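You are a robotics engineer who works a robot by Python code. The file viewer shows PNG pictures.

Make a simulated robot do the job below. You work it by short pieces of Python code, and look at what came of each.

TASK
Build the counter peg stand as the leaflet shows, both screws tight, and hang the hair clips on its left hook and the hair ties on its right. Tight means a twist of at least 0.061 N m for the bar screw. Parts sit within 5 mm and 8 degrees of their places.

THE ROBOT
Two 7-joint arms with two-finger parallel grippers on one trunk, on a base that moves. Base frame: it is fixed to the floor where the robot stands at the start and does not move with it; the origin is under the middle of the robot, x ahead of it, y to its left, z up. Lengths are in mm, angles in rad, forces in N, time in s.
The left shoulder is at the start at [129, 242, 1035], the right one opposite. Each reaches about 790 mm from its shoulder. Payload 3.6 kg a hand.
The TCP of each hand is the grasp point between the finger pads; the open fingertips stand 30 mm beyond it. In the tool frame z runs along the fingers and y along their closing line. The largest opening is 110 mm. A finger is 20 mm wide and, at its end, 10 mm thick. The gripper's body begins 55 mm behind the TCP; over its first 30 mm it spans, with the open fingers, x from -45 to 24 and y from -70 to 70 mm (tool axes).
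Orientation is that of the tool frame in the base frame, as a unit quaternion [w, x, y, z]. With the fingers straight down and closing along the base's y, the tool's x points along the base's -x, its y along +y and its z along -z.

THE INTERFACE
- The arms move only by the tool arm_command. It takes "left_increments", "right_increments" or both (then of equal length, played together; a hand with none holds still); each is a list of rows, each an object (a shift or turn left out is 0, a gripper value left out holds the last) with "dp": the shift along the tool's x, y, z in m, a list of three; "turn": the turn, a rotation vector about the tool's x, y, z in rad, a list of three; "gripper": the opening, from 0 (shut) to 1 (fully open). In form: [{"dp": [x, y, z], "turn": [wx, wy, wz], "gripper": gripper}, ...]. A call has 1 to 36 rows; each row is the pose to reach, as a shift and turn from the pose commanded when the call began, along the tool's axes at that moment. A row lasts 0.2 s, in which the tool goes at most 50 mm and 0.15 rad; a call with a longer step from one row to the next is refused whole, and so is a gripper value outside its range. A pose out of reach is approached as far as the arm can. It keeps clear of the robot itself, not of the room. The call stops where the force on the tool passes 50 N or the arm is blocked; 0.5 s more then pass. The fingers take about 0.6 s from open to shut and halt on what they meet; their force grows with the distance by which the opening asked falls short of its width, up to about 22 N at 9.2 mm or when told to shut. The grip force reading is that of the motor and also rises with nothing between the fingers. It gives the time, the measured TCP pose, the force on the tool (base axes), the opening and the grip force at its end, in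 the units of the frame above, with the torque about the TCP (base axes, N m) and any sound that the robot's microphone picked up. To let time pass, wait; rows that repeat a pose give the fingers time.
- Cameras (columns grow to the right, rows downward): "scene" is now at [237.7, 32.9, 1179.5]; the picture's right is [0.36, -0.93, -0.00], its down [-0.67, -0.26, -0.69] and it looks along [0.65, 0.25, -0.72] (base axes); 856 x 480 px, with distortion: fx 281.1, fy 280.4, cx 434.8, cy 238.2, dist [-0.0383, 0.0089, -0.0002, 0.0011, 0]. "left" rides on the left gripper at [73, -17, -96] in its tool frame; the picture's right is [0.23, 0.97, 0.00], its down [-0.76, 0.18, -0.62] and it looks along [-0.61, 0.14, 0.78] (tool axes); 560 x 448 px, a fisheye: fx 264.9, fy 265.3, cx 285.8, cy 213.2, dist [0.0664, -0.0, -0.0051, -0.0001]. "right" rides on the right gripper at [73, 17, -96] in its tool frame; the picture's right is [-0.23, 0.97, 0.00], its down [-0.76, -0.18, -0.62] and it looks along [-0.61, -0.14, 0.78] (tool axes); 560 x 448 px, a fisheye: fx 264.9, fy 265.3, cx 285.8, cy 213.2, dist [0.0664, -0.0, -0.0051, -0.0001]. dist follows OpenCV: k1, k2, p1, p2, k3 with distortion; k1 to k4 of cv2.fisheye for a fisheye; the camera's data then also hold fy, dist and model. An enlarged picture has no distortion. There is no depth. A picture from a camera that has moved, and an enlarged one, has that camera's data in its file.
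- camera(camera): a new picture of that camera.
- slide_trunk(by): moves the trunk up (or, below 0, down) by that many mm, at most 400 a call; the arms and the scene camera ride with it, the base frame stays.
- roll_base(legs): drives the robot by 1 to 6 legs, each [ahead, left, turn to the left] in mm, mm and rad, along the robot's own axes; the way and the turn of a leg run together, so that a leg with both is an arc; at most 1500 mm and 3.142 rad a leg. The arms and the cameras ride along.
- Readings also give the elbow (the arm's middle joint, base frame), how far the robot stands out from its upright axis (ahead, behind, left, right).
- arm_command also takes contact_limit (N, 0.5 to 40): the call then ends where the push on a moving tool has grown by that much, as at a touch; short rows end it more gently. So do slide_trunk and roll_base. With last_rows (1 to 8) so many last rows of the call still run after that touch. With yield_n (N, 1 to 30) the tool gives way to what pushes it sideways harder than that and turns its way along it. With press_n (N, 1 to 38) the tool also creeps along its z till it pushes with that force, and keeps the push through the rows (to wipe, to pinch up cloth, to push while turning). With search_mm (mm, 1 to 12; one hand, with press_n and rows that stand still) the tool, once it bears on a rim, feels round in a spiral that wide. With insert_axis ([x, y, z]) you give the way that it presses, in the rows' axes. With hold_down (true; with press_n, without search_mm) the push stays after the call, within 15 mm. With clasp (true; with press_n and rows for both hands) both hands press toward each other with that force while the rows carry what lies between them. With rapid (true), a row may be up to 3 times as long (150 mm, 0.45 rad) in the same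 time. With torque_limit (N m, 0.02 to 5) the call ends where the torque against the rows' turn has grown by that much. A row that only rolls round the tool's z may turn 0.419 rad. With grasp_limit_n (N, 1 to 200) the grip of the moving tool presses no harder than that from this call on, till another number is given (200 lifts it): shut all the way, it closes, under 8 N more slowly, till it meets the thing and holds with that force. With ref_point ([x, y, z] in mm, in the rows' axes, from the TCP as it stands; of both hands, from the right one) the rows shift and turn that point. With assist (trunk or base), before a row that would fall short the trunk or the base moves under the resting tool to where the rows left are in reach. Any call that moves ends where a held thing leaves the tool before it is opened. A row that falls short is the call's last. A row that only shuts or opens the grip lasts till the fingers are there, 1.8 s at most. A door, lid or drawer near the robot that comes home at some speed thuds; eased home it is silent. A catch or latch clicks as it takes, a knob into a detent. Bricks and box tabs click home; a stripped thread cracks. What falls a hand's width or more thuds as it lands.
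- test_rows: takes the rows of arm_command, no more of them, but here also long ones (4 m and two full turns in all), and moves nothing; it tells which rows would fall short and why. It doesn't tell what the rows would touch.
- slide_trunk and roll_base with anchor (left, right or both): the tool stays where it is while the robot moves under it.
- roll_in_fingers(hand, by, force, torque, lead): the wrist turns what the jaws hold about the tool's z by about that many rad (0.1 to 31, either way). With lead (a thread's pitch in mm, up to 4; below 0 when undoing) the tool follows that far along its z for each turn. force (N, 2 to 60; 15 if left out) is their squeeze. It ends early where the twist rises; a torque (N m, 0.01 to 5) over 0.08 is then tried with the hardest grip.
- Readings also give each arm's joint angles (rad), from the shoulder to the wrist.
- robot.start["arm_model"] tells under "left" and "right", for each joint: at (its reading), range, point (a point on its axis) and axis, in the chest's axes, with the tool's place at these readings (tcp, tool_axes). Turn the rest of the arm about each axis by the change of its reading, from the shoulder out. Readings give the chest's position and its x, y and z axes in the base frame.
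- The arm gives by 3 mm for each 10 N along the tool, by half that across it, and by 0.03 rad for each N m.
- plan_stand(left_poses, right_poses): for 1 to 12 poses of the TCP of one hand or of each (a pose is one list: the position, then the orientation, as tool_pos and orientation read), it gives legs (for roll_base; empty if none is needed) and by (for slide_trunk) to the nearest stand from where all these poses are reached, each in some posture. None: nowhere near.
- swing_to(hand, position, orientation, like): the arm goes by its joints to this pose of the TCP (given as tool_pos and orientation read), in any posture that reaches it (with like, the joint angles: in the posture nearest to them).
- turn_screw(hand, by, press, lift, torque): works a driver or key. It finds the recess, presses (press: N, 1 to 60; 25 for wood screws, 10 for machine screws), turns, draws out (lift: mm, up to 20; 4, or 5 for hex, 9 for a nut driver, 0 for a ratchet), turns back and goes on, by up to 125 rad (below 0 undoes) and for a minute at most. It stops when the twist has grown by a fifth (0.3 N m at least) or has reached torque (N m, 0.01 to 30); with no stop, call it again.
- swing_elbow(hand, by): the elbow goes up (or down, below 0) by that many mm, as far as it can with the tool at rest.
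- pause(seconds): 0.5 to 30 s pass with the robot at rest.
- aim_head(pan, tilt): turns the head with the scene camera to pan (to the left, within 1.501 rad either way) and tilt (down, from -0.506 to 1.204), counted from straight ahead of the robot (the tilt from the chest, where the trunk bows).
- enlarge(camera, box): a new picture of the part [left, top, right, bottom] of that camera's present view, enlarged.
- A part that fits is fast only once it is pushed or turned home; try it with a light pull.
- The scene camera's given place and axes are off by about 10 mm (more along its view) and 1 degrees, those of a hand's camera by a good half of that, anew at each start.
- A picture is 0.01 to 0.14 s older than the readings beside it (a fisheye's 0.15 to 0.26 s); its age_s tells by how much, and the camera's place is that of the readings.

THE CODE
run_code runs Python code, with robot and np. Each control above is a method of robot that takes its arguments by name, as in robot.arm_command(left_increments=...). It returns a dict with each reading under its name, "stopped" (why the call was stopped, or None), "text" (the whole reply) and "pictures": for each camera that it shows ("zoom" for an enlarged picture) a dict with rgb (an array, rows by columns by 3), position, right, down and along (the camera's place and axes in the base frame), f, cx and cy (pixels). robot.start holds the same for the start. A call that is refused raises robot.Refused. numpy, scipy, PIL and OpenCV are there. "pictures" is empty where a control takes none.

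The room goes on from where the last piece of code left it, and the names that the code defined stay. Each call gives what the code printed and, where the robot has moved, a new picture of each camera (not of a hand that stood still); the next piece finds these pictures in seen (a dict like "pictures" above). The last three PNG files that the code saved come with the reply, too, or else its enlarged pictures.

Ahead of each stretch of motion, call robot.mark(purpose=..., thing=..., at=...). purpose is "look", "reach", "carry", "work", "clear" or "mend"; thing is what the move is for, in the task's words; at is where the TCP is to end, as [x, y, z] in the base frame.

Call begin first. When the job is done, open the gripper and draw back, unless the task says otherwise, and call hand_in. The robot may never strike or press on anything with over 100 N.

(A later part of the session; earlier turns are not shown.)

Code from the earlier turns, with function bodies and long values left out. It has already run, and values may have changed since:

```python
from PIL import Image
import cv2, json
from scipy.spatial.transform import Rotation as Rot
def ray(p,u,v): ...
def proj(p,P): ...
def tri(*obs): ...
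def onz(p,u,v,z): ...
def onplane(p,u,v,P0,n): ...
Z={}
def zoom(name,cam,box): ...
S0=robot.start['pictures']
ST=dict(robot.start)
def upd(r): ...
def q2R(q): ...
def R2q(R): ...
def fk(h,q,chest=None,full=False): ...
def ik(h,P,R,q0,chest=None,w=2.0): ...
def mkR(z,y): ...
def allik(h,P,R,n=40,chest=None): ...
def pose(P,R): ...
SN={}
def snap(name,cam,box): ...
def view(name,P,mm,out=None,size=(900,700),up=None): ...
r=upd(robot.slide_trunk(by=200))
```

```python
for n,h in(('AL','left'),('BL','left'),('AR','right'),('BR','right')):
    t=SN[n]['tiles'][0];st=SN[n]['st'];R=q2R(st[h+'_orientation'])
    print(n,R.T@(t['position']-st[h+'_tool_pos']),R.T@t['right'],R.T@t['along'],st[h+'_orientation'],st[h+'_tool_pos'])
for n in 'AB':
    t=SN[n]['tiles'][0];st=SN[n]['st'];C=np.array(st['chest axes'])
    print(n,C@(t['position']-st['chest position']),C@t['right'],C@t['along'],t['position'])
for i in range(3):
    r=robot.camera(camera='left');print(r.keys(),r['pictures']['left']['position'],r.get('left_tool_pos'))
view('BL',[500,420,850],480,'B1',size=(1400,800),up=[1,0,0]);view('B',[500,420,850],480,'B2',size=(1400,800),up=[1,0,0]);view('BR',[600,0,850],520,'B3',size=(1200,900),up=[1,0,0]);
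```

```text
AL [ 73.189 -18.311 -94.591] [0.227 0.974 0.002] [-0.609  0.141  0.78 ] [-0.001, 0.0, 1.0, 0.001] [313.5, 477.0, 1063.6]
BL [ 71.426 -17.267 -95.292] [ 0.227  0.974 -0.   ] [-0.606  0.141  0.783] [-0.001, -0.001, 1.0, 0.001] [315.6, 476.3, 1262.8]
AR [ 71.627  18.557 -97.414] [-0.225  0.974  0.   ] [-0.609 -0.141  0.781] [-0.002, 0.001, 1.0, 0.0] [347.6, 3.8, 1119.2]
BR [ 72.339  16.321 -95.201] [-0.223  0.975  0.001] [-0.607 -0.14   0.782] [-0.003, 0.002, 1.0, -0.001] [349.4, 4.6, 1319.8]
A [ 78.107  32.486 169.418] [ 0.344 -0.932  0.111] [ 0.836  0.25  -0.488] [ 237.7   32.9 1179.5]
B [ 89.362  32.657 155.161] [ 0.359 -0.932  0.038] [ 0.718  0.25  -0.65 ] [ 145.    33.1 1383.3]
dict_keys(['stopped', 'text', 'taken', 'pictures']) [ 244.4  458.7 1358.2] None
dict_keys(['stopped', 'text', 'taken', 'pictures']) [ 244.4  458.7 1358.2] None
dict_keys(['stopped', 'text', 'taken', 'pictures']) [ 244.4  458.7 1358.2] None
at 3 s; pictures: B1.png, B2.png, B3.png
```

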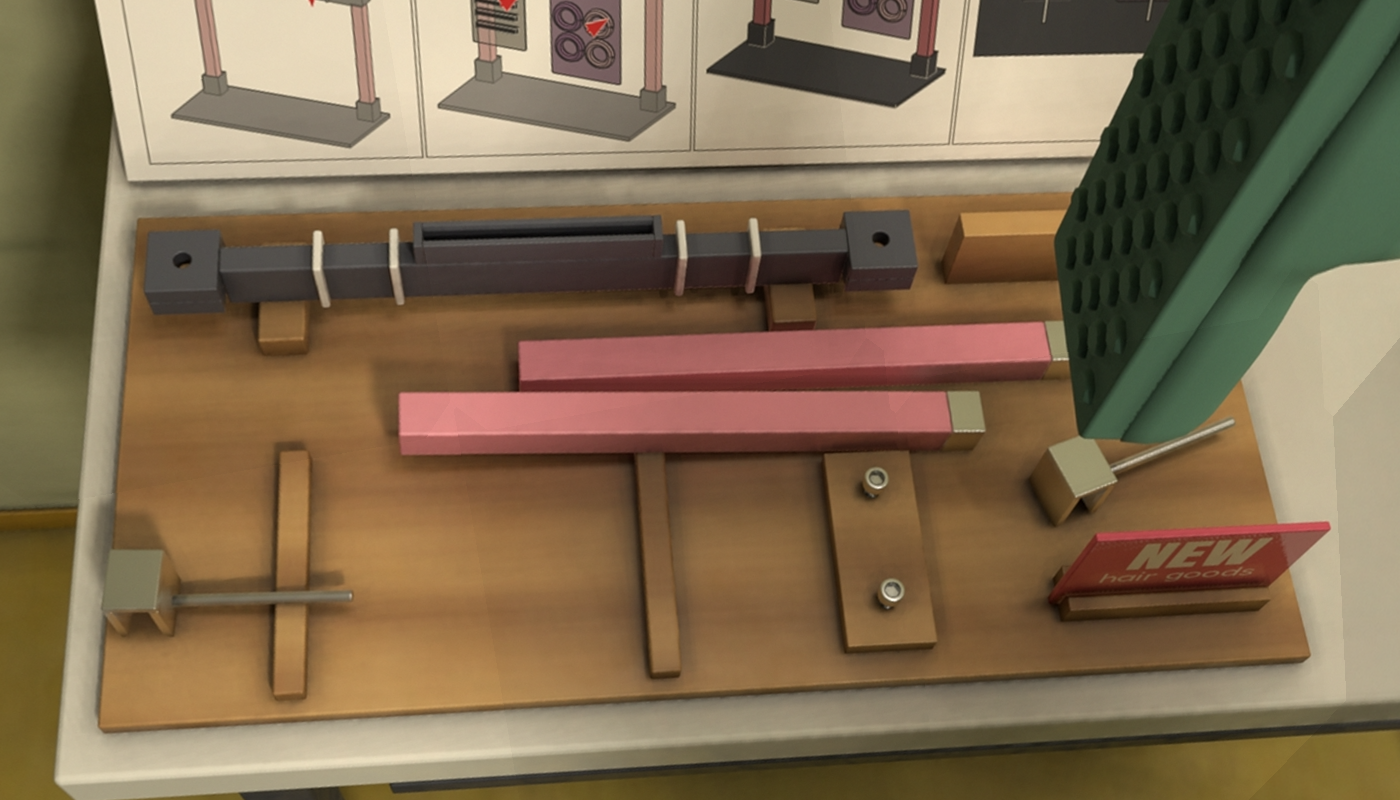

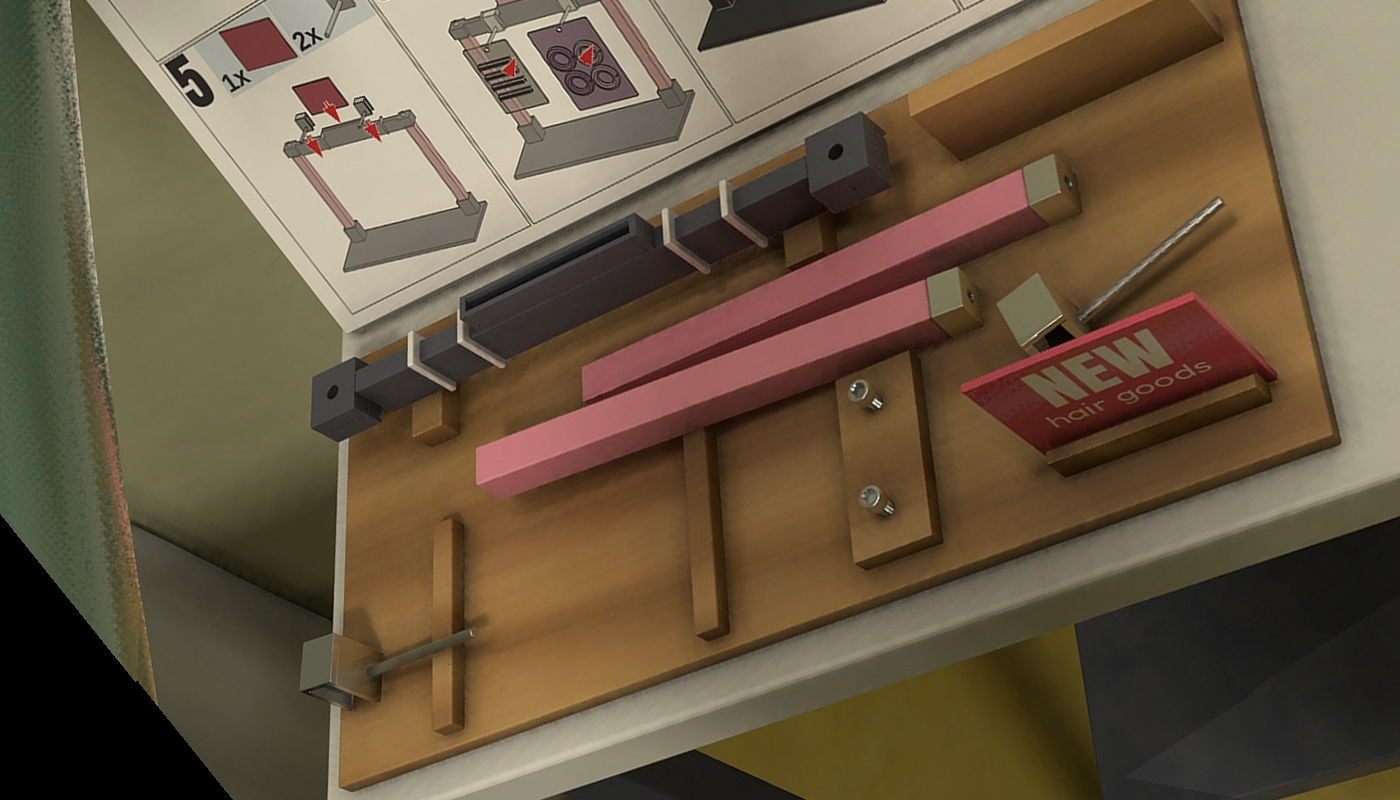

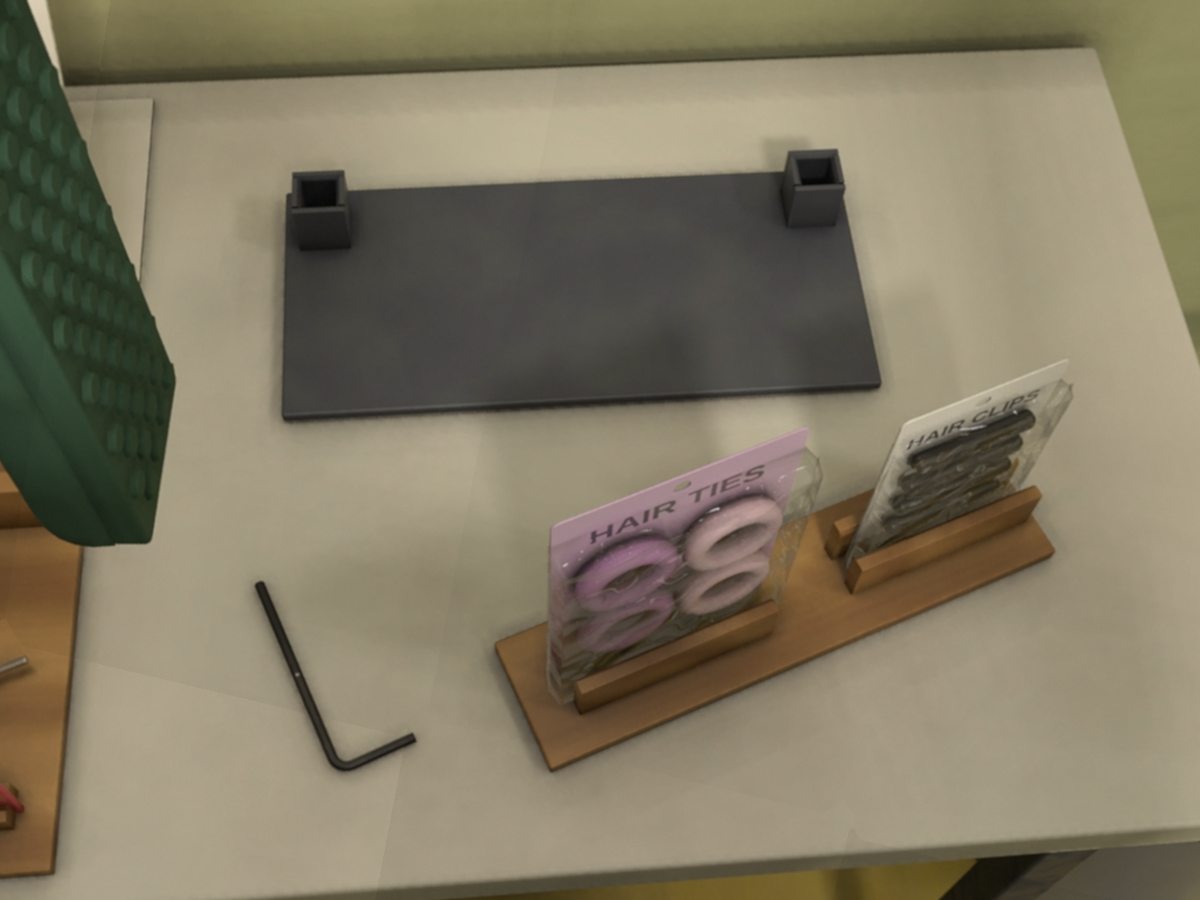

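```python
src=r'''
MT={'left':np.array([73,-17,-96.]),'right':np.array([73,17,-96.])}
def _orth(M):
    U,_,V=np.linalg.svd(M);return U@V
MR={'left':_orth(np.array([[0.2266,0.974,0],[-0.7615,0.1772,-0.6235],[-0.6073,0.1413,0.7818]]).T),
    'right':_orth(np.array([[-0.2266,0.974,0],[-0.7615,-0.1772,-0.6235],[-0.6073,-0.1413,0.7818]]).T)}
CAL={c:np.zeros(6) for c in('scene','left','right')}
VC={}; OBS={}; PT={}
def rv(a): return Rot.from_rotvec(a).as_matrix()
def nominal(name):
    s=SN[name]
    if 'nom' not in s:
        t=s['tiles'][0];R=_orth(np.stack([t['right'],t['down'],t['along']],1));p=np.array(t['position'],float);c=s['cam']
        if c!='scene':
            T=q2R(s['st'][c+'_orientation']);p2=np.array(s['st'][c+'_tool_pos'])+T@MT[c]
            if np.linalg.norm(p2-p)<5: R=_orth(R+T@MR[c]);p=(p+p2)/2
            else: print('pose mismatch',name,p2-p)
        s['nom']=(R,p)
    return s['nom']
def campose(name,cal=None,vc=None):
    R,p=nominal(name);cal=CAL[SN[name]['cam']] if cal is None else cal
    vc=VC.get(name,np.zeros(6)) if vc is None else vc
    return rv(vc[:3])@R@rv(cal[:3]),p+R@cal[3:]+vc[3:]
def toolpose(name):
    R,p=nominal(name);c=SN[name]['cam'];vc=VC.get(name,np.zeros(6))
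    T=rv(vc[:3])@R@MR[c].T;return p+vc[3:]-T@MT[c],T
def sample(name,dirs):
    R,p=campose(name);D=dirs@R;zc=np.where(D[...,2]>1e-3,D[...,2],1e-3);X=D[...,0]/zc;Y=D[...,1]/zc
    img=np.zeros(dirs.shape[:2]+(3,),np.uint8);best=np.zeros(dirs.shape[:2])
    for t in SN[name]['tiles']:
        x=t['cx']+t['f']*X;y=t['cy']+t['f']*Y
        h,w=t['rgb'].shape[:2];m=np.minimum(np.minimum(x,w-1-x),np.minimum(y,h-1-y));ok=m>best
        if ok.any():
            im=cv2.remap(np.ascontiguousarray(t['rgb']),np.clip(x,-9,9999).astype(np.float32),np.clip(y,-9,9999).astype(np.float32),cv2.INTER_CUBIC)
            img[ok]=im[ok];best[ok]=m[ok]
    return img,best>0
def view(name,P,mm,out=None,size=(900,700),up=(0,0,1),gam=1.0):
    R,o=campose(name);a=np.array(P,float)-o;D=np.linalg.norm(a);a/=D
    r=R[:,0] if up is None else np.cross(a,up)
    r=r-a*(r@a);r/=np.linalg.norm(r);d=np.cross(a,r);W,H=size;f=W*D/mm
    uu,vv=np.meshgrid(np.arange(W),np.arange(H))
    img,_=sample(name,((uu-W/2)/f)[...,None]*r+((vv-H/2)/f)[...,None]*d+a)
    if gam!=1: img=(255*(img/255.)**gam).astype(np.uint8)
    v=dict(position=o,right=r,down=d,along=a,f=f,cx=W/2,cy=H/2,snap=name,Rc=R,rgb=img)
    if out: Z[out]=v;Image.fromarray(img).save(out+'.png')
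    return v
def ortho(name,P,e1,e2,res,size):
    W,H=size;uu,vv=np.meshgrid(np.arange(W)-(W-1)/2,np.arange(H)-(H-1)/2)
    X=np.array(P,float)+res*(uu[...,None]*np.array(e1,float)+vv[...,None]*np.array(e2,float))
    return sample(name,X-campose(name)[1])
def addobs(pt,v,u,w,sig=1.0):
    o,d=ray(v,u,w);OBS.setdefault(pt,{})[v['snap']]=(v['Rc'].T@d,sig)
def tripoint(pt):
    A=np.zeros((3,3));b=np.zeros(3)
    for n,(dc,s) in OBS[pt].items():
        R,o=campose(n);d=R@dc;M=np.eye(3)-np.outer(d,d);A+=M;b+=M@o
    return np.linalg.solve(A,b)
def bundle(verbose=True,fixcal=False):
    from scipy.sparse import lil_matrix
    pts=[p for p in OBS if len(OBS[p])>=2];views=sorted({n for p in pts for n in OBS[p]});cams=['scene','left','right']
    for p in pts: PT[p]=tripoint(p)
    x0=np.r_[np.concatenate([CAL[c] for c in cams]),np.concatenate([VC.get(n,np.zeros(6)) for n in views]),np.concatenate([PT[p] for p in pts])]
    ob=[(i,views.index(n),dc,s) for i,p in enumerate(pts) for n,(dc,s) in OBS[p].items()]
    ip=np.array([o[0] for o in ob]);iv=np.array([o[1] for o in ob]);dc=np.array([o[2] for o in ob]);sg=np.array([o[3] for o in ob])
    e1=np.cross(dc,[0,1,0.]);e1/=np.linalg.norm(e1,axis=1)[:,None];e2=np.cross(dc,e1);nv=len(views);o1=18+6*nv
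    sc_=np.r_[[.0175]*3,8,8,14,[.011]*3,5,5,8,[.011]*3,5,5,8]
    sv=np.concatenate([np.r_[[.0015]*3,[.7 if SN[n]['cam']=='scene' else .5]*3]*SN[n].get('loose',1) for n in views])
    def f(x,raw=False):
        cp=[campose(n,x[6*cams.index(SN[n]['cam']):][:6],x[18+6*j:24+6*j]) for j,n in enumerate(views)]
        R=np.array([c[0] for c in cp])[iv];o=np.array([c[1] for c in cp])[iv];P=x[o1:].reshape(-1,3)[ip]
        d=np.einsum('nji,nj->ni',R,P-o);D=np.linalg.norm(d,axis=1)
        r=np.stack([(d*e1).sum(1),(d*e2).sum(1)],1)
        if raw: return r
        r=r/((0.1+0.0004*D)*sg)[:,None];n2=(r**2).sum(1);r=r*np.sqrt(9*np.log1p(n2/9)/np.maximum(n2,1e-12))[:,None]
        return np.r_[r.ravel(),x[:18]/sc_,x[18:o1]/sv]
    sp=lil_matrix((2*len(ob)+o1,len(x0)),dtype=int)
    for k in range(len(ob)):
        c=6*cams.index(SN[views[iv[k]]]['cam'])
        sp[2*k:2*k+2,c:c+6]=1;sp[2*k:2*k+2,18+6*iv[k]:24+6*iv[k]]=1;sp[2*k:2*k+2,o1+3*ip[k]:o1+3*ip[k]+3]=1
    for k in range(o1): sp[2*len(ob)+k,k]=1
    from scipy.optimize._numdiff import approx_derivative,group_columns
    sp=sp.tocsr();g=group_columns(sp);x=x0.copy();lam=1e-6;c0=(f(x)**2).sum()
    for it in range(60):
        J=approx_derivative(f,x,method='2-point',abs_step=1e-6,sparsity=(sp,g));H=(J.T@J).toarray();gr=J.T@f(x)
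        for k in range(12):
            dx=-np.linalg.solve(H+lam*np.diag(np.diag(H)),gr);c1=(f(x+dx)**2).sum()
            if c1<c0: lam/=10;break
            lam*=10
        if c1>=c0: break
        x+=dx;done=c0-c1<1e-3;c0=c1
        if done: break
    sd=np.sqrt(np.diag(np.linalg.inv(H)))
    for i,c in enumerate(cams): CAL[c]=x[6*i:6*i+6].copy()
    for j,n in enumerate(views): VC[n]=x[18+6*j:24+6*j].copy()
    for i,p in enumerate(pts): PT[p]=x[o1+3*i:o1+3*i+3].copy()
    r=np.linalg.norm(f(x,True),axis=1)
    if verbose:
        print('cost',round(c0,1),'obs',len(ob),'median',np.median(r).round(2),'pt sd',np.median(sd[o1:].reshape(-1,3),0).round(2))
        for i,c in enumerate(cams): print(c,np.degrees(CAL[c][:3]).round(2),CAL[c][3:].round(1),'+-',np.degrees(sd[6*i:6*i+3]).round(2),sd[6*i+3:6*i+6].round(1))
        print('worst',[(pts[ip[k]],views[iv[k]],round(float(r[k]),1)) for k in np.argsort(-r)[:6]])
def montage(items,out,mm=30,px=240,cols=6,up=(0,0,1),gam=1.0,overlay=None):
    """items: (label,snap,P)"""
    rows=(len(items)+cols-1)//cols;im=np.zeros((rows*px,cols*px,3),np.uint8);vs=[]
    for i,(lab,n,P) in enumerate(items):
        v=view(n,P,mm,size=(px,px),up=up,gam=gam);t=v['rgb'].copy()
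        if overlay is not None: overlay(v,t)
        else:
            for a,b in(((px//2-14,px//2),(px//2-6,px//2)),((px//2+6,px//2),(px//2+14,px//2)),((px//2,px//2-14),(px//2,px//2-6)),((px//2,px//2+6),(px//2,px//2+14))): cv2.line(t,a,b,(0,255,0),1)
        cv2.putText(t,f'{lab} {n}',(3,13),0,.45,(255,255,0),1);t[0]=0;t[:,0]=0
        im[i//cols*px:(i//cols+1)*px,i%cols*px:(i%cols+1)*px]=t;vs.append((lab,v))
    Z[out]=dict(vs=vs,px=px,cols=cols);Image.fromarray(im).save(out+'.png')
def mcell(out,u,w):
    m=Z[out];px=m['px'];lab,v=m['vs'][int(w//px)*m['cols']+int(u//px)];return lab,v,u%px,w%px
def mpick(out,uvs,sig=1.0):
    for u,w in uvs:
        lab,v,a,b=mcell(out,u,w);addobs(lab,v,a,b,sig)
'''
open('lib1.py','w').write(src);exec(src)
b1,b2=Z['B1'],Z['B2']
G={}
for n,a,b in(('holeL',(182,260),(332,392)),('holeR',(880,239),(835,152)),('scrF',(875,478),(858,391)),('scrN',(891,591),(871,497)),('trayFR',(1309,654),(1339,438)),('trayFL',(99,722),(339,787)),('pNlb',(400,394),(476,448)),('pNrb',(978,391),(960,267)),('leafBL',(128,180),(347,331))):
    G[n],e=tri((b1,*a),(b2,*b));print(n,G[n],e)
V6=['A','B','AL','BL','AR','BR']
montage([(k,n,G[k]) for k in('holeL','holeR','scrN','trayFR','trayFL') for n in V6],'M1',mm=50,up=(1,0,0))
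```

```text
holeL [554.8 600.8 849.1] [5.7, 5.7]
holeR [566.1 355.3 860.2] [3.9, 3.9]
scrF [479.8 358.6 846.4] [5.0, 5.0]
scrN [439.5 355.1 847.2] [5.7, 5.7]
trayFR [424.6 209.6 832. ] [4.0, 4.0]
trayFL [399.2 610.2 820.3] [7.6, 7.6]
pNlb [504.7 520.7 850.6] [6.1, 6.1]
pNrb [515.2 319.7 843.7] [4.3, 4.3]
leafBL [613.9 637.4 808.9] [5.9, 5.9]
at 3 s; pictures: M1.png
```

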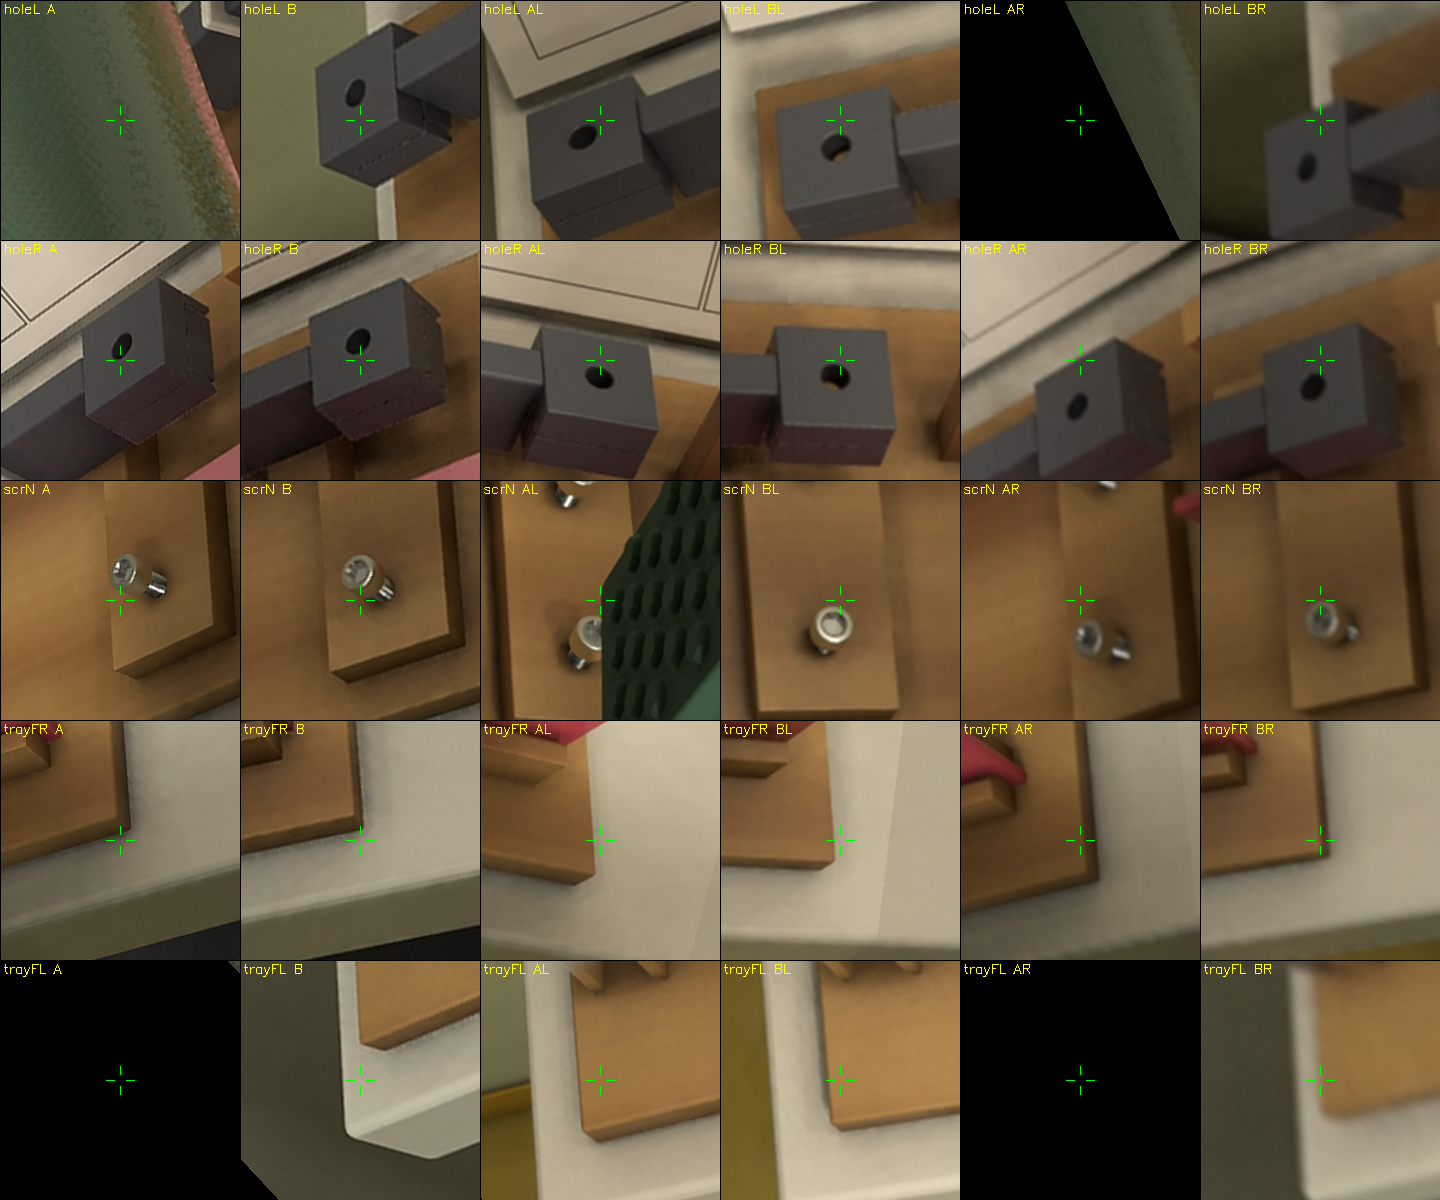

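```python
mpick('M1',[(355,93),(582,137),(836,148),(1306,167),(121,346),(357,341),(599,375),(835,376),(1077,406),(1313,387),(123,571),(356,573),(591,632),(833,624),(1086,637),(1322,620)])
mpick('M1',[(118,818),(353,820),(594,873),(834,859),(1085,871),(1321,850),(361,1042),(583,1130),(833,1120)],sig=2)
bundle()
b3=Z['B3']
G.update(sockL=onz(b3,318,188,863),sockR=onz(b3,815,168,863),keyE=onz(b3,260,583,830),keyS=onz(b3,415,738,830),tieH=onz(b3,683,486,955),clipH=onz(b3,982,400,945))
montage([(k,n,G[k]) for k in('sockL','sockR','keyE','tieH','clipH') for n in V6],'M2',mm=70,up=(1,0,0),gam=.7)
```

```text
cost 13.8 obs 25 median 0.17 pt sd [4.67 4.18 5.14]
scene [-0.06 -0.68 -0.29] [  0.6   8.4 -13.5] +- [0.29 0.33 0.35] [4.1 4.1 5.4]
left [0.62 0.27 0.22] [0.5 1.7 7.1] +- [0.27 0.32 0.33] [3.8 3.8 5.3]
right [ 0.48 -0.09  0.13] [ 0.4  1.6 -3.7] +- [0.28 0.32 0.34] [3.7 3.7 5.4]
worst [('trayFR', 'B', 0.6), ('trayFR', 'BR', 0.4), ('trayFL', 'BL', 0.4), ('holeR', 'B', 0.3), ('trayFR', 'A', 0.3), ('trayFR', 'BL', 0.3)]
at 3 s; pictures: M2.png
```

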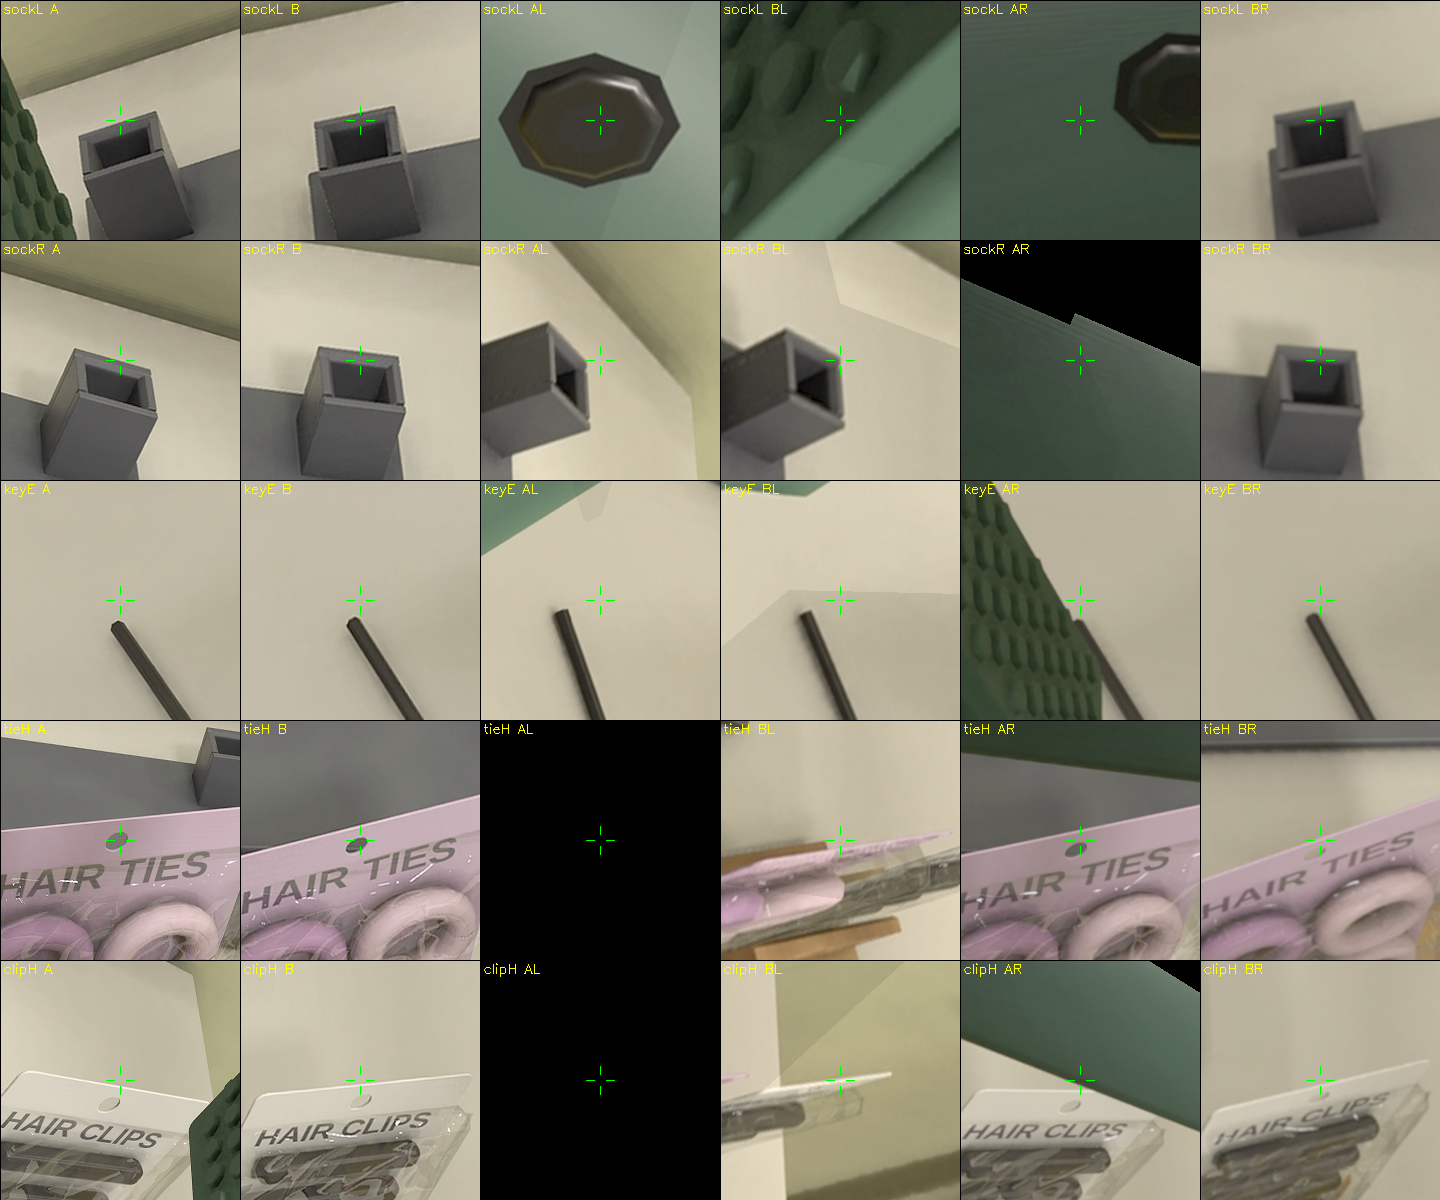

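```python
def mean4(*c): return tuple(np.mean(c,0))
mpick('M2',[mean4((75,349),(152,371),(77,395),(156,414)),mean4((320,347),(398,357),(319,396),(405,406)),mean4((548,322),(587,361),(551,387),(589,427)),mean4((786,328),(842,369),(787,388),(844,424)),mean4((1278,346),(1356,351),(1281,402),(1362,409)),
 mean4((79,135),(156,112),(163,150),(87,175)),mean4((315,122),(395,106),(402,152),(320,167)),mean4((1274,116),(1353,101),(1363,156),(1280,170)),
 (116,625),(352,621),(561,612),(805,613),(1311,616),(117,840),(356,845),(1076,849),(1314,853),(108,1104),(361,1101),(1070,1106),(1319,1100)])
bundle()
for k,v in PT.items(): print(k,v.round(1))
print(np.linalg.norm(PT['holeL']-PT['holeR']),np.linalg.norm(PT['sockL']-PT['sockR']))
SB={c:robot.camera(camera=c)['pictures'][c] for c in('scene','left','right')}
print('shelf hi corner',tri((S0['left'],455,226),(SB['left'],390,125)))
print('shelf lo corner',tri((S0['left'],332,68),(SB['left'],325,64)),tri((SB['scene'],321,368),(SB['left'],325,64)))
print('under shelf',tri((SB['scene'],547,388),(SB['right'],240,127)), tri((S0['scene'],562,398),(SB['scene'],547,388)),tri((S0['scene'],328,327),(SB['scene'],352,329)))
print('feet',onz(SB['scene'],351,366,0),onz(SB['scene'],536,427,0),'bin pedal',onz(SB['scene'],590,440,30))
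print('base front',onz(SB['right'],265,20,200),onz(SB['right'],265,20,300),onz(SB['right'],265,20,100))
zoom('a','right',[170,0,370,110]);zoom('b','left',[300,0,560,260])
```

```text
cost 29.2 obs 46 median 0.21 pt sd [4.67 3.93 4.95]
scene [-0.04 -0.71 -0.05] [  1.1   9.2 -13. ] +- [0.24 0.27 0.31] [3.6 3.7 5.2]
left [0.48 0.19 0.18] [1.4 1.  7.1] +- [0.23 0.27 0.31] [3.5 3.7 5.3]
right [ 0.62 -0.13  0.2 ] [ 0.2  2.7 -3.6] +- [0.22 0.26 0.31] [3.5 3.5 5.2]
worst [('trayFR', 'B', 1.1), ('trayFL', 'B', 0.6), ('trayFR', 'BL', 0.5), ('trayFR', 'A', 0.5), ('clipH', 'BR', 0.4), ('trayFR', 'AL', 0.4)]
holeL [539.  601.  856.9]
holeR [557.6 360.9 857.9]
scrN [432.2 361.1 843. ]
trayFR [418.9 214.5 824.2]
trayFL [387.5 613.4 822.9]
sockR [ 750.9 -105.   852.5]
sockL [732.2 133.7 853.1]
keyE [543.5 147.8 818.7]
tieH [520.1 -23.7 957.7]
clipH [ 570.6 -142.5  933. ]
240.84664020809132 239.4816615835052
shelf hi corner (array([ 327.9,  622.6, 1017.3]), [5.3, 5.3])
shelf lo corner (array([ 359.5,  700.1, -103. ]), [2.3, 2.3]) (array([355.8, 663.2,  97.9]), [10.7, 10.7])
under shelf (array([ 755.1, -370.1, -171.2]), [22.1, 22.1]) (array([ 619.6, -266.4,  160.8]), [0.0, 0.0]) (array([560.5, 612.1, 140.2]), [1.6, 1.6])
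feet [444.6 579.7   0. ] [ 509.  -279.8    0. ] bin pedal [ 531.3 -482.7   30. ]
base front [210.4 -55.7 200. ] [215.9 -49.4 300. ] [204.9 -62.1 100. ]
at 3 s; pictures: 131_zoom.png, 132_zoom.png
```

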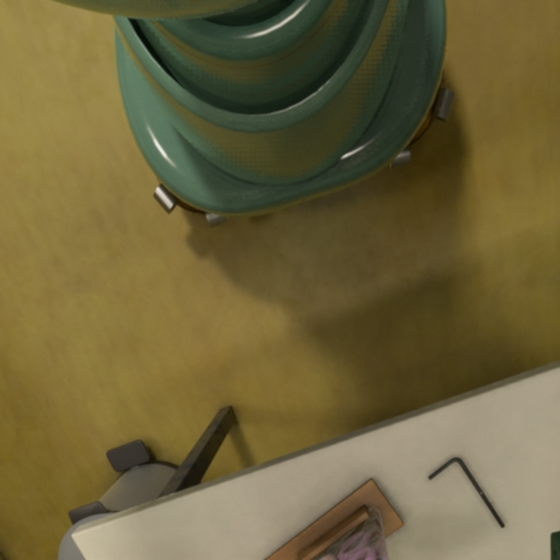

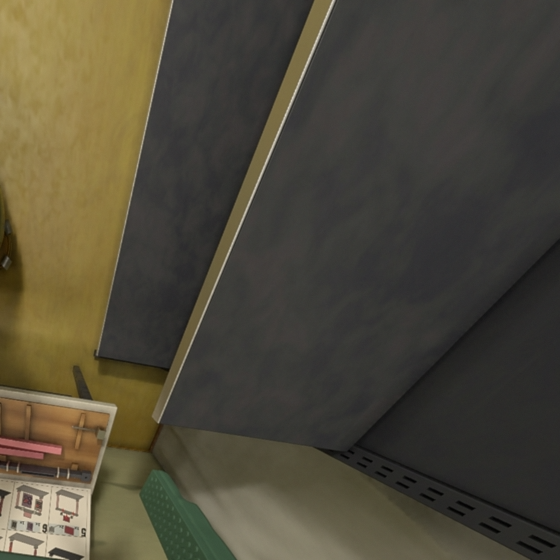

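```python
view('BL',[510,400,840],300,'P1',size=(1400,420),up=(1,0,0));view('B',[510,400,840],300,'P2',size=(1400,600),up=(1,0,0));view('AL',[510,400,840],300,'P3',size=(1400,420),up=(1,0,0));
```

```text
at 3 s; pictures: P1.png, P2.png, P3.png
```

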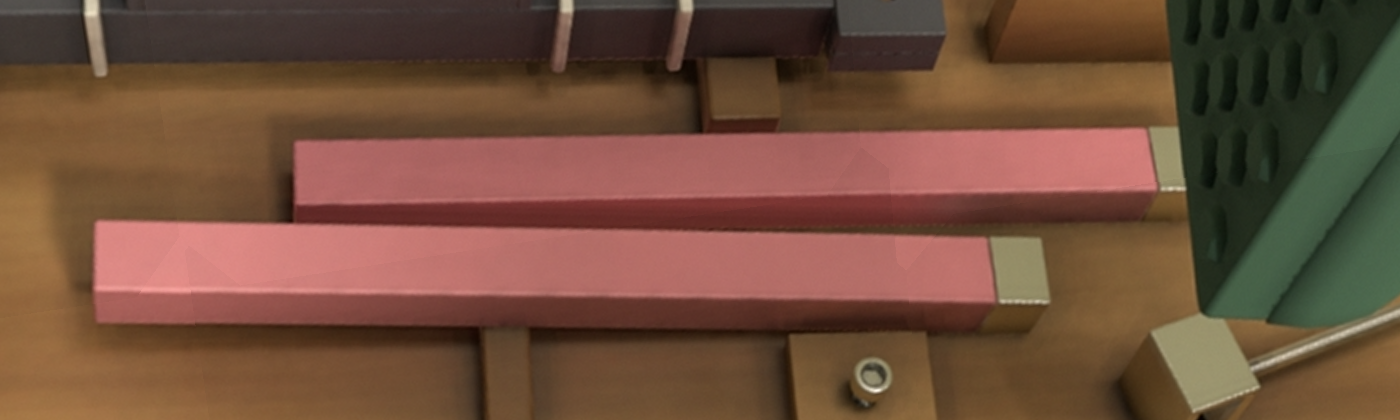

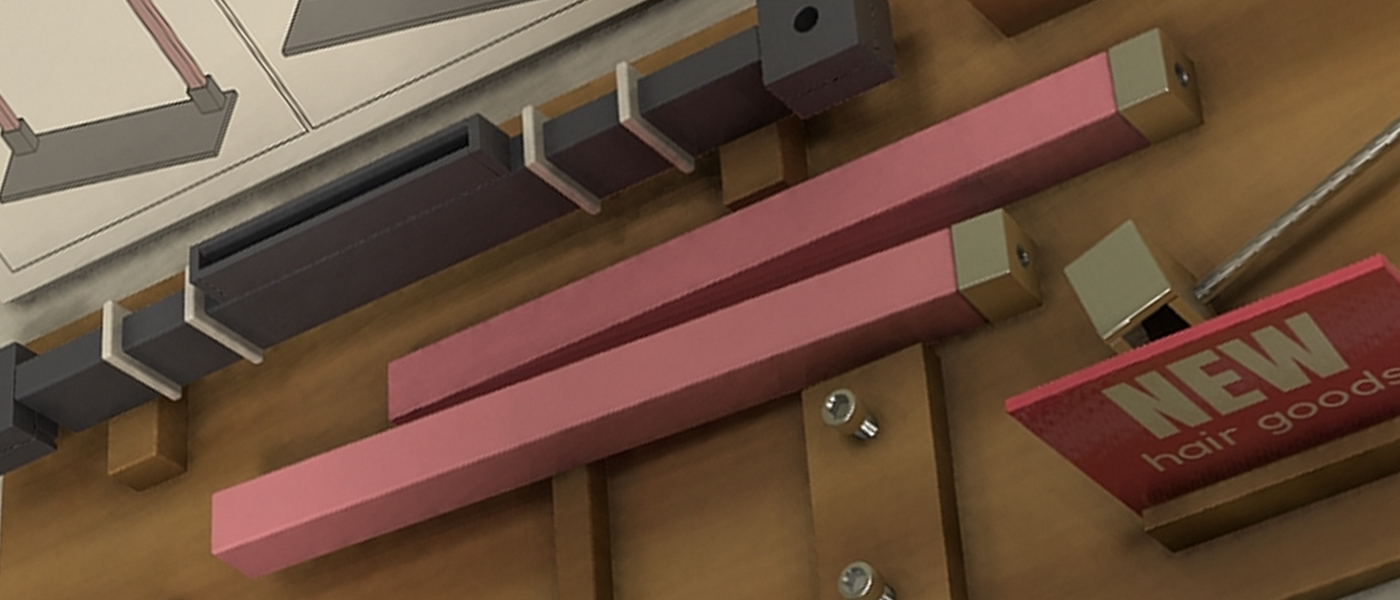

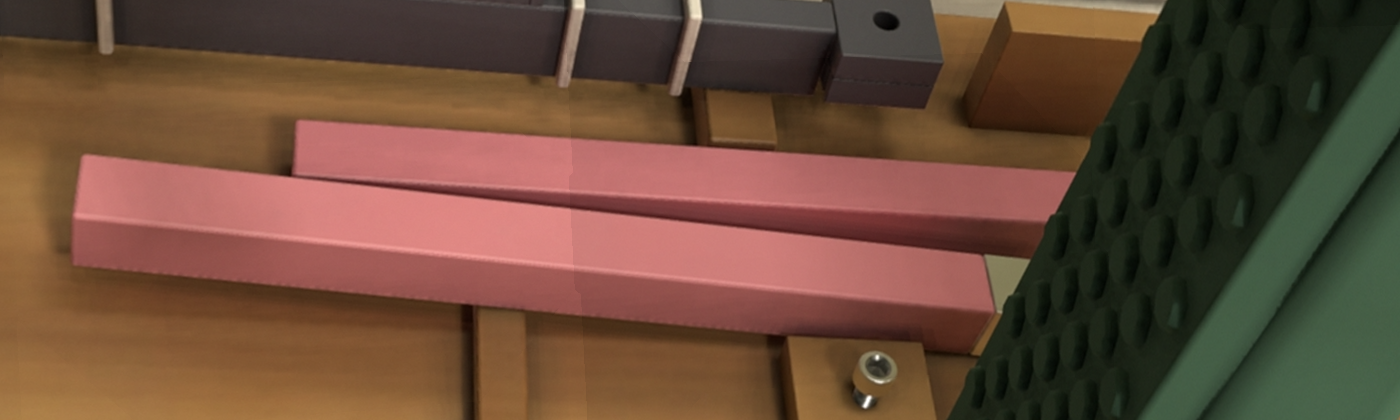

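```python
p1,p2,p3=Z['P1'],Z['P2'],Z['P3']
def T3(name,*obs,add=False):
    P,e=tri(*obs);print(name,P,e);G[name]=P
    if add:
        for v,a,b in obs: addobs(name,v,a,b,1.5)
    return P
T3('N_lb',(p1,96,222),(p2,212,494),(p3,82,155),add=True);T3('N_lf',(p1,94,288),(p2,214,549),(p3,74,214),add=True);T3('N_lf_bot',(p1,96,322),(p2,256,577),(p3,73,264))
T3('N_rb',(p1,1041,238),(p2,1003,209));T3('N_rf',(p1,1049,301),(p2,1010,272));T3('N_mb',(p1,990,237),(p2,950,228),(p3,984,255),add=True);T3('N_mf',(p1,997,301),(p2,956,291),(p3,994,313),add=True)
T3('F_lb',(p1,295,142),(p2,388,362),(p3,298,122),add=True);T3('F_lf',(p1,294,205),(p2,391,419),(p3,292,176),add=True)
T3('F_mb',(p1,1147,128),(p2,1108,50));T3('F_mf',(p1,1157,189),(p2,1117,110))
T3('scrF',(p1,873,375),(p2,837,406),(p3,877,367),add=True)
T3('h1a',(p1,1150,333),(p2,1064,268));T3('h1b',(p1,1188,408),(p2,1102,340));T3('h1c',(p1,1258,385),(p2,1169,289))
montage([('h2',n,[430,575,845]) for n in('B','AL','BL')]+[('h1',n,[480,265,845]) for n in('A','B','AR')],'M3',mm=110,px=480,cols=3,up=(1,0,0))
```

```text
N_lb [493.2 524.7 853.4] [0.1, 0.2, 0.1]
N_lf [479.1 523.5 852.6] [0.4, 0.4, 0.0]
N_lf_bot [478.5 524.3 837.3] [0.4, 0.3, 0.1]
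N_rb [507.7 325.5 839.6] [0.2, 0.2]
N_rf [492.6 324.6 839.6] [0.2, 0.2]
N_mb [506.5 337.2 841.1] [0.3, 0.2, 0.1]
N_mf [491.3 336.4 840.9] [0.3, 0.1, 0.2]
F_lb [521.7 486.7 839. ] [0.2, 0.5, 0.4]
F_lf [507.3 486.  838. ] [0.3, 0.4, 0.1]
F_mb [536.9 299.5 839.2] [0.1, 0.1]
F_mf [521.7 298.4 839.2] [0.0, 0.0]
scrF [472.  364.  843.2] [0.1, 0.1, 0.2]
h1a [481.4 306.3 851.1] [0.2, 0.2]
h1b [464.4 299.5 850.3] [0.5, 0.5]
h1c [470.2 284.2 851. ] [0.3, 0.3]
at 3 s; pictures: M3.png
```

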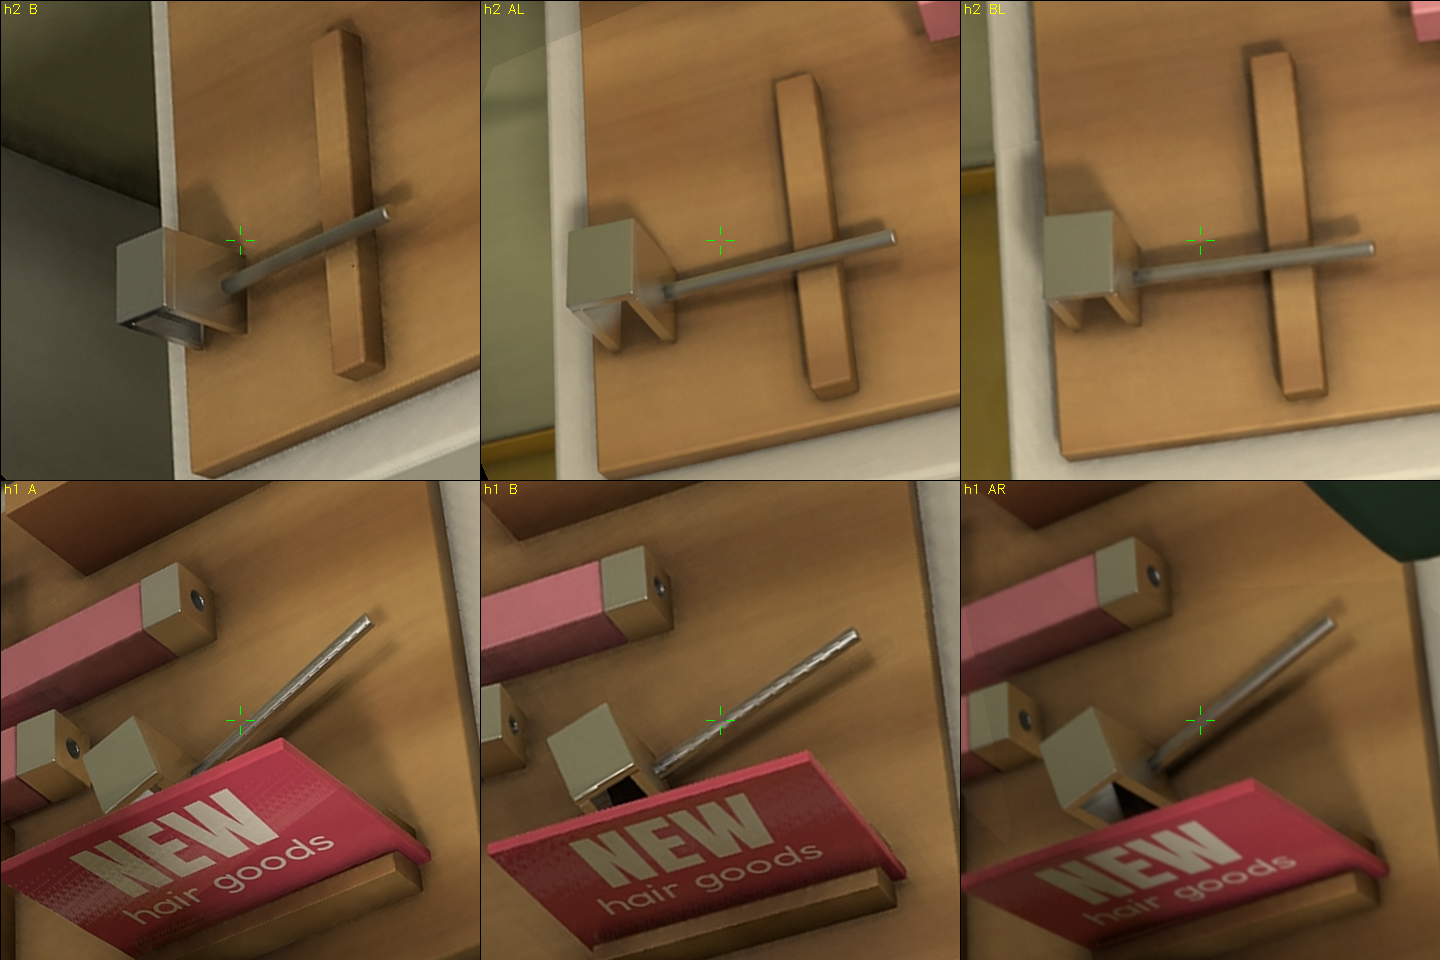

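```python
snap('B2','scene',[440,0,800,180]);SN['B']['tiles']+=SN['B2']['tiles'];snap('B2','scene',[0,0,200,150]);SN['B']['tiles']+=SN['B2']['tiles']
snap('B2','left',[0,100,560,330]);SN['BL']['tiles']+=SN['B2']['tiles']
pr,Tr=toolpose('BR');pl,Tl=toolpose('BL')
def drawfing(v,im,p,T,w,col=(255,0,0)):
    for s in(-1,1):
        for (a,b) in [((-10,0,30),(10,0,30)),((-10,10,30),(10,10,30)),((-10,0,30),(-10,10,30)),((10,0,30),(10,10,30)),((-10,0,30),(-10,0,-30)),((10,0,30),(10,0,-30)),((-10,0,0),(10,0,0))]:
            A=[p+T@np.array([q[0],s*(w/2+q[1]),q[2]]) for q in(a,b)];uv=proj(v,A)
            cv2.line(im,tuple(int(x) for x in uv[0].round()),tuple(int(x) for x in uv[1].round()),col,1,cv2.LINE_AA)
    return im
v=view('B',pr,190,size=(1300,750),gam=.7);Image.fromarray(drawfing(v,v['rgb'].copy(),pr,Tr,110)).save('F1.png');Z['F1']=v
v=view('BL',pl+Tl@[0,0,10],220,size=(1300,750),gam=.7,up=None);Image.fromarray(drawfing(v,v['rgb'].copy(),pl,Tl,110)).save('F2.png');Z['F2']=v
v=view('B',pl+[0,0,30],260,size=(900,700),gam=.7);Image.fromarray(drawfing(v,v['rgb'].copy(),pl,Tl,110)).save('F3.png');Z['F3']=v
```

```text
at 3 s; pictures: F1.png, F2.png, F3.png
```

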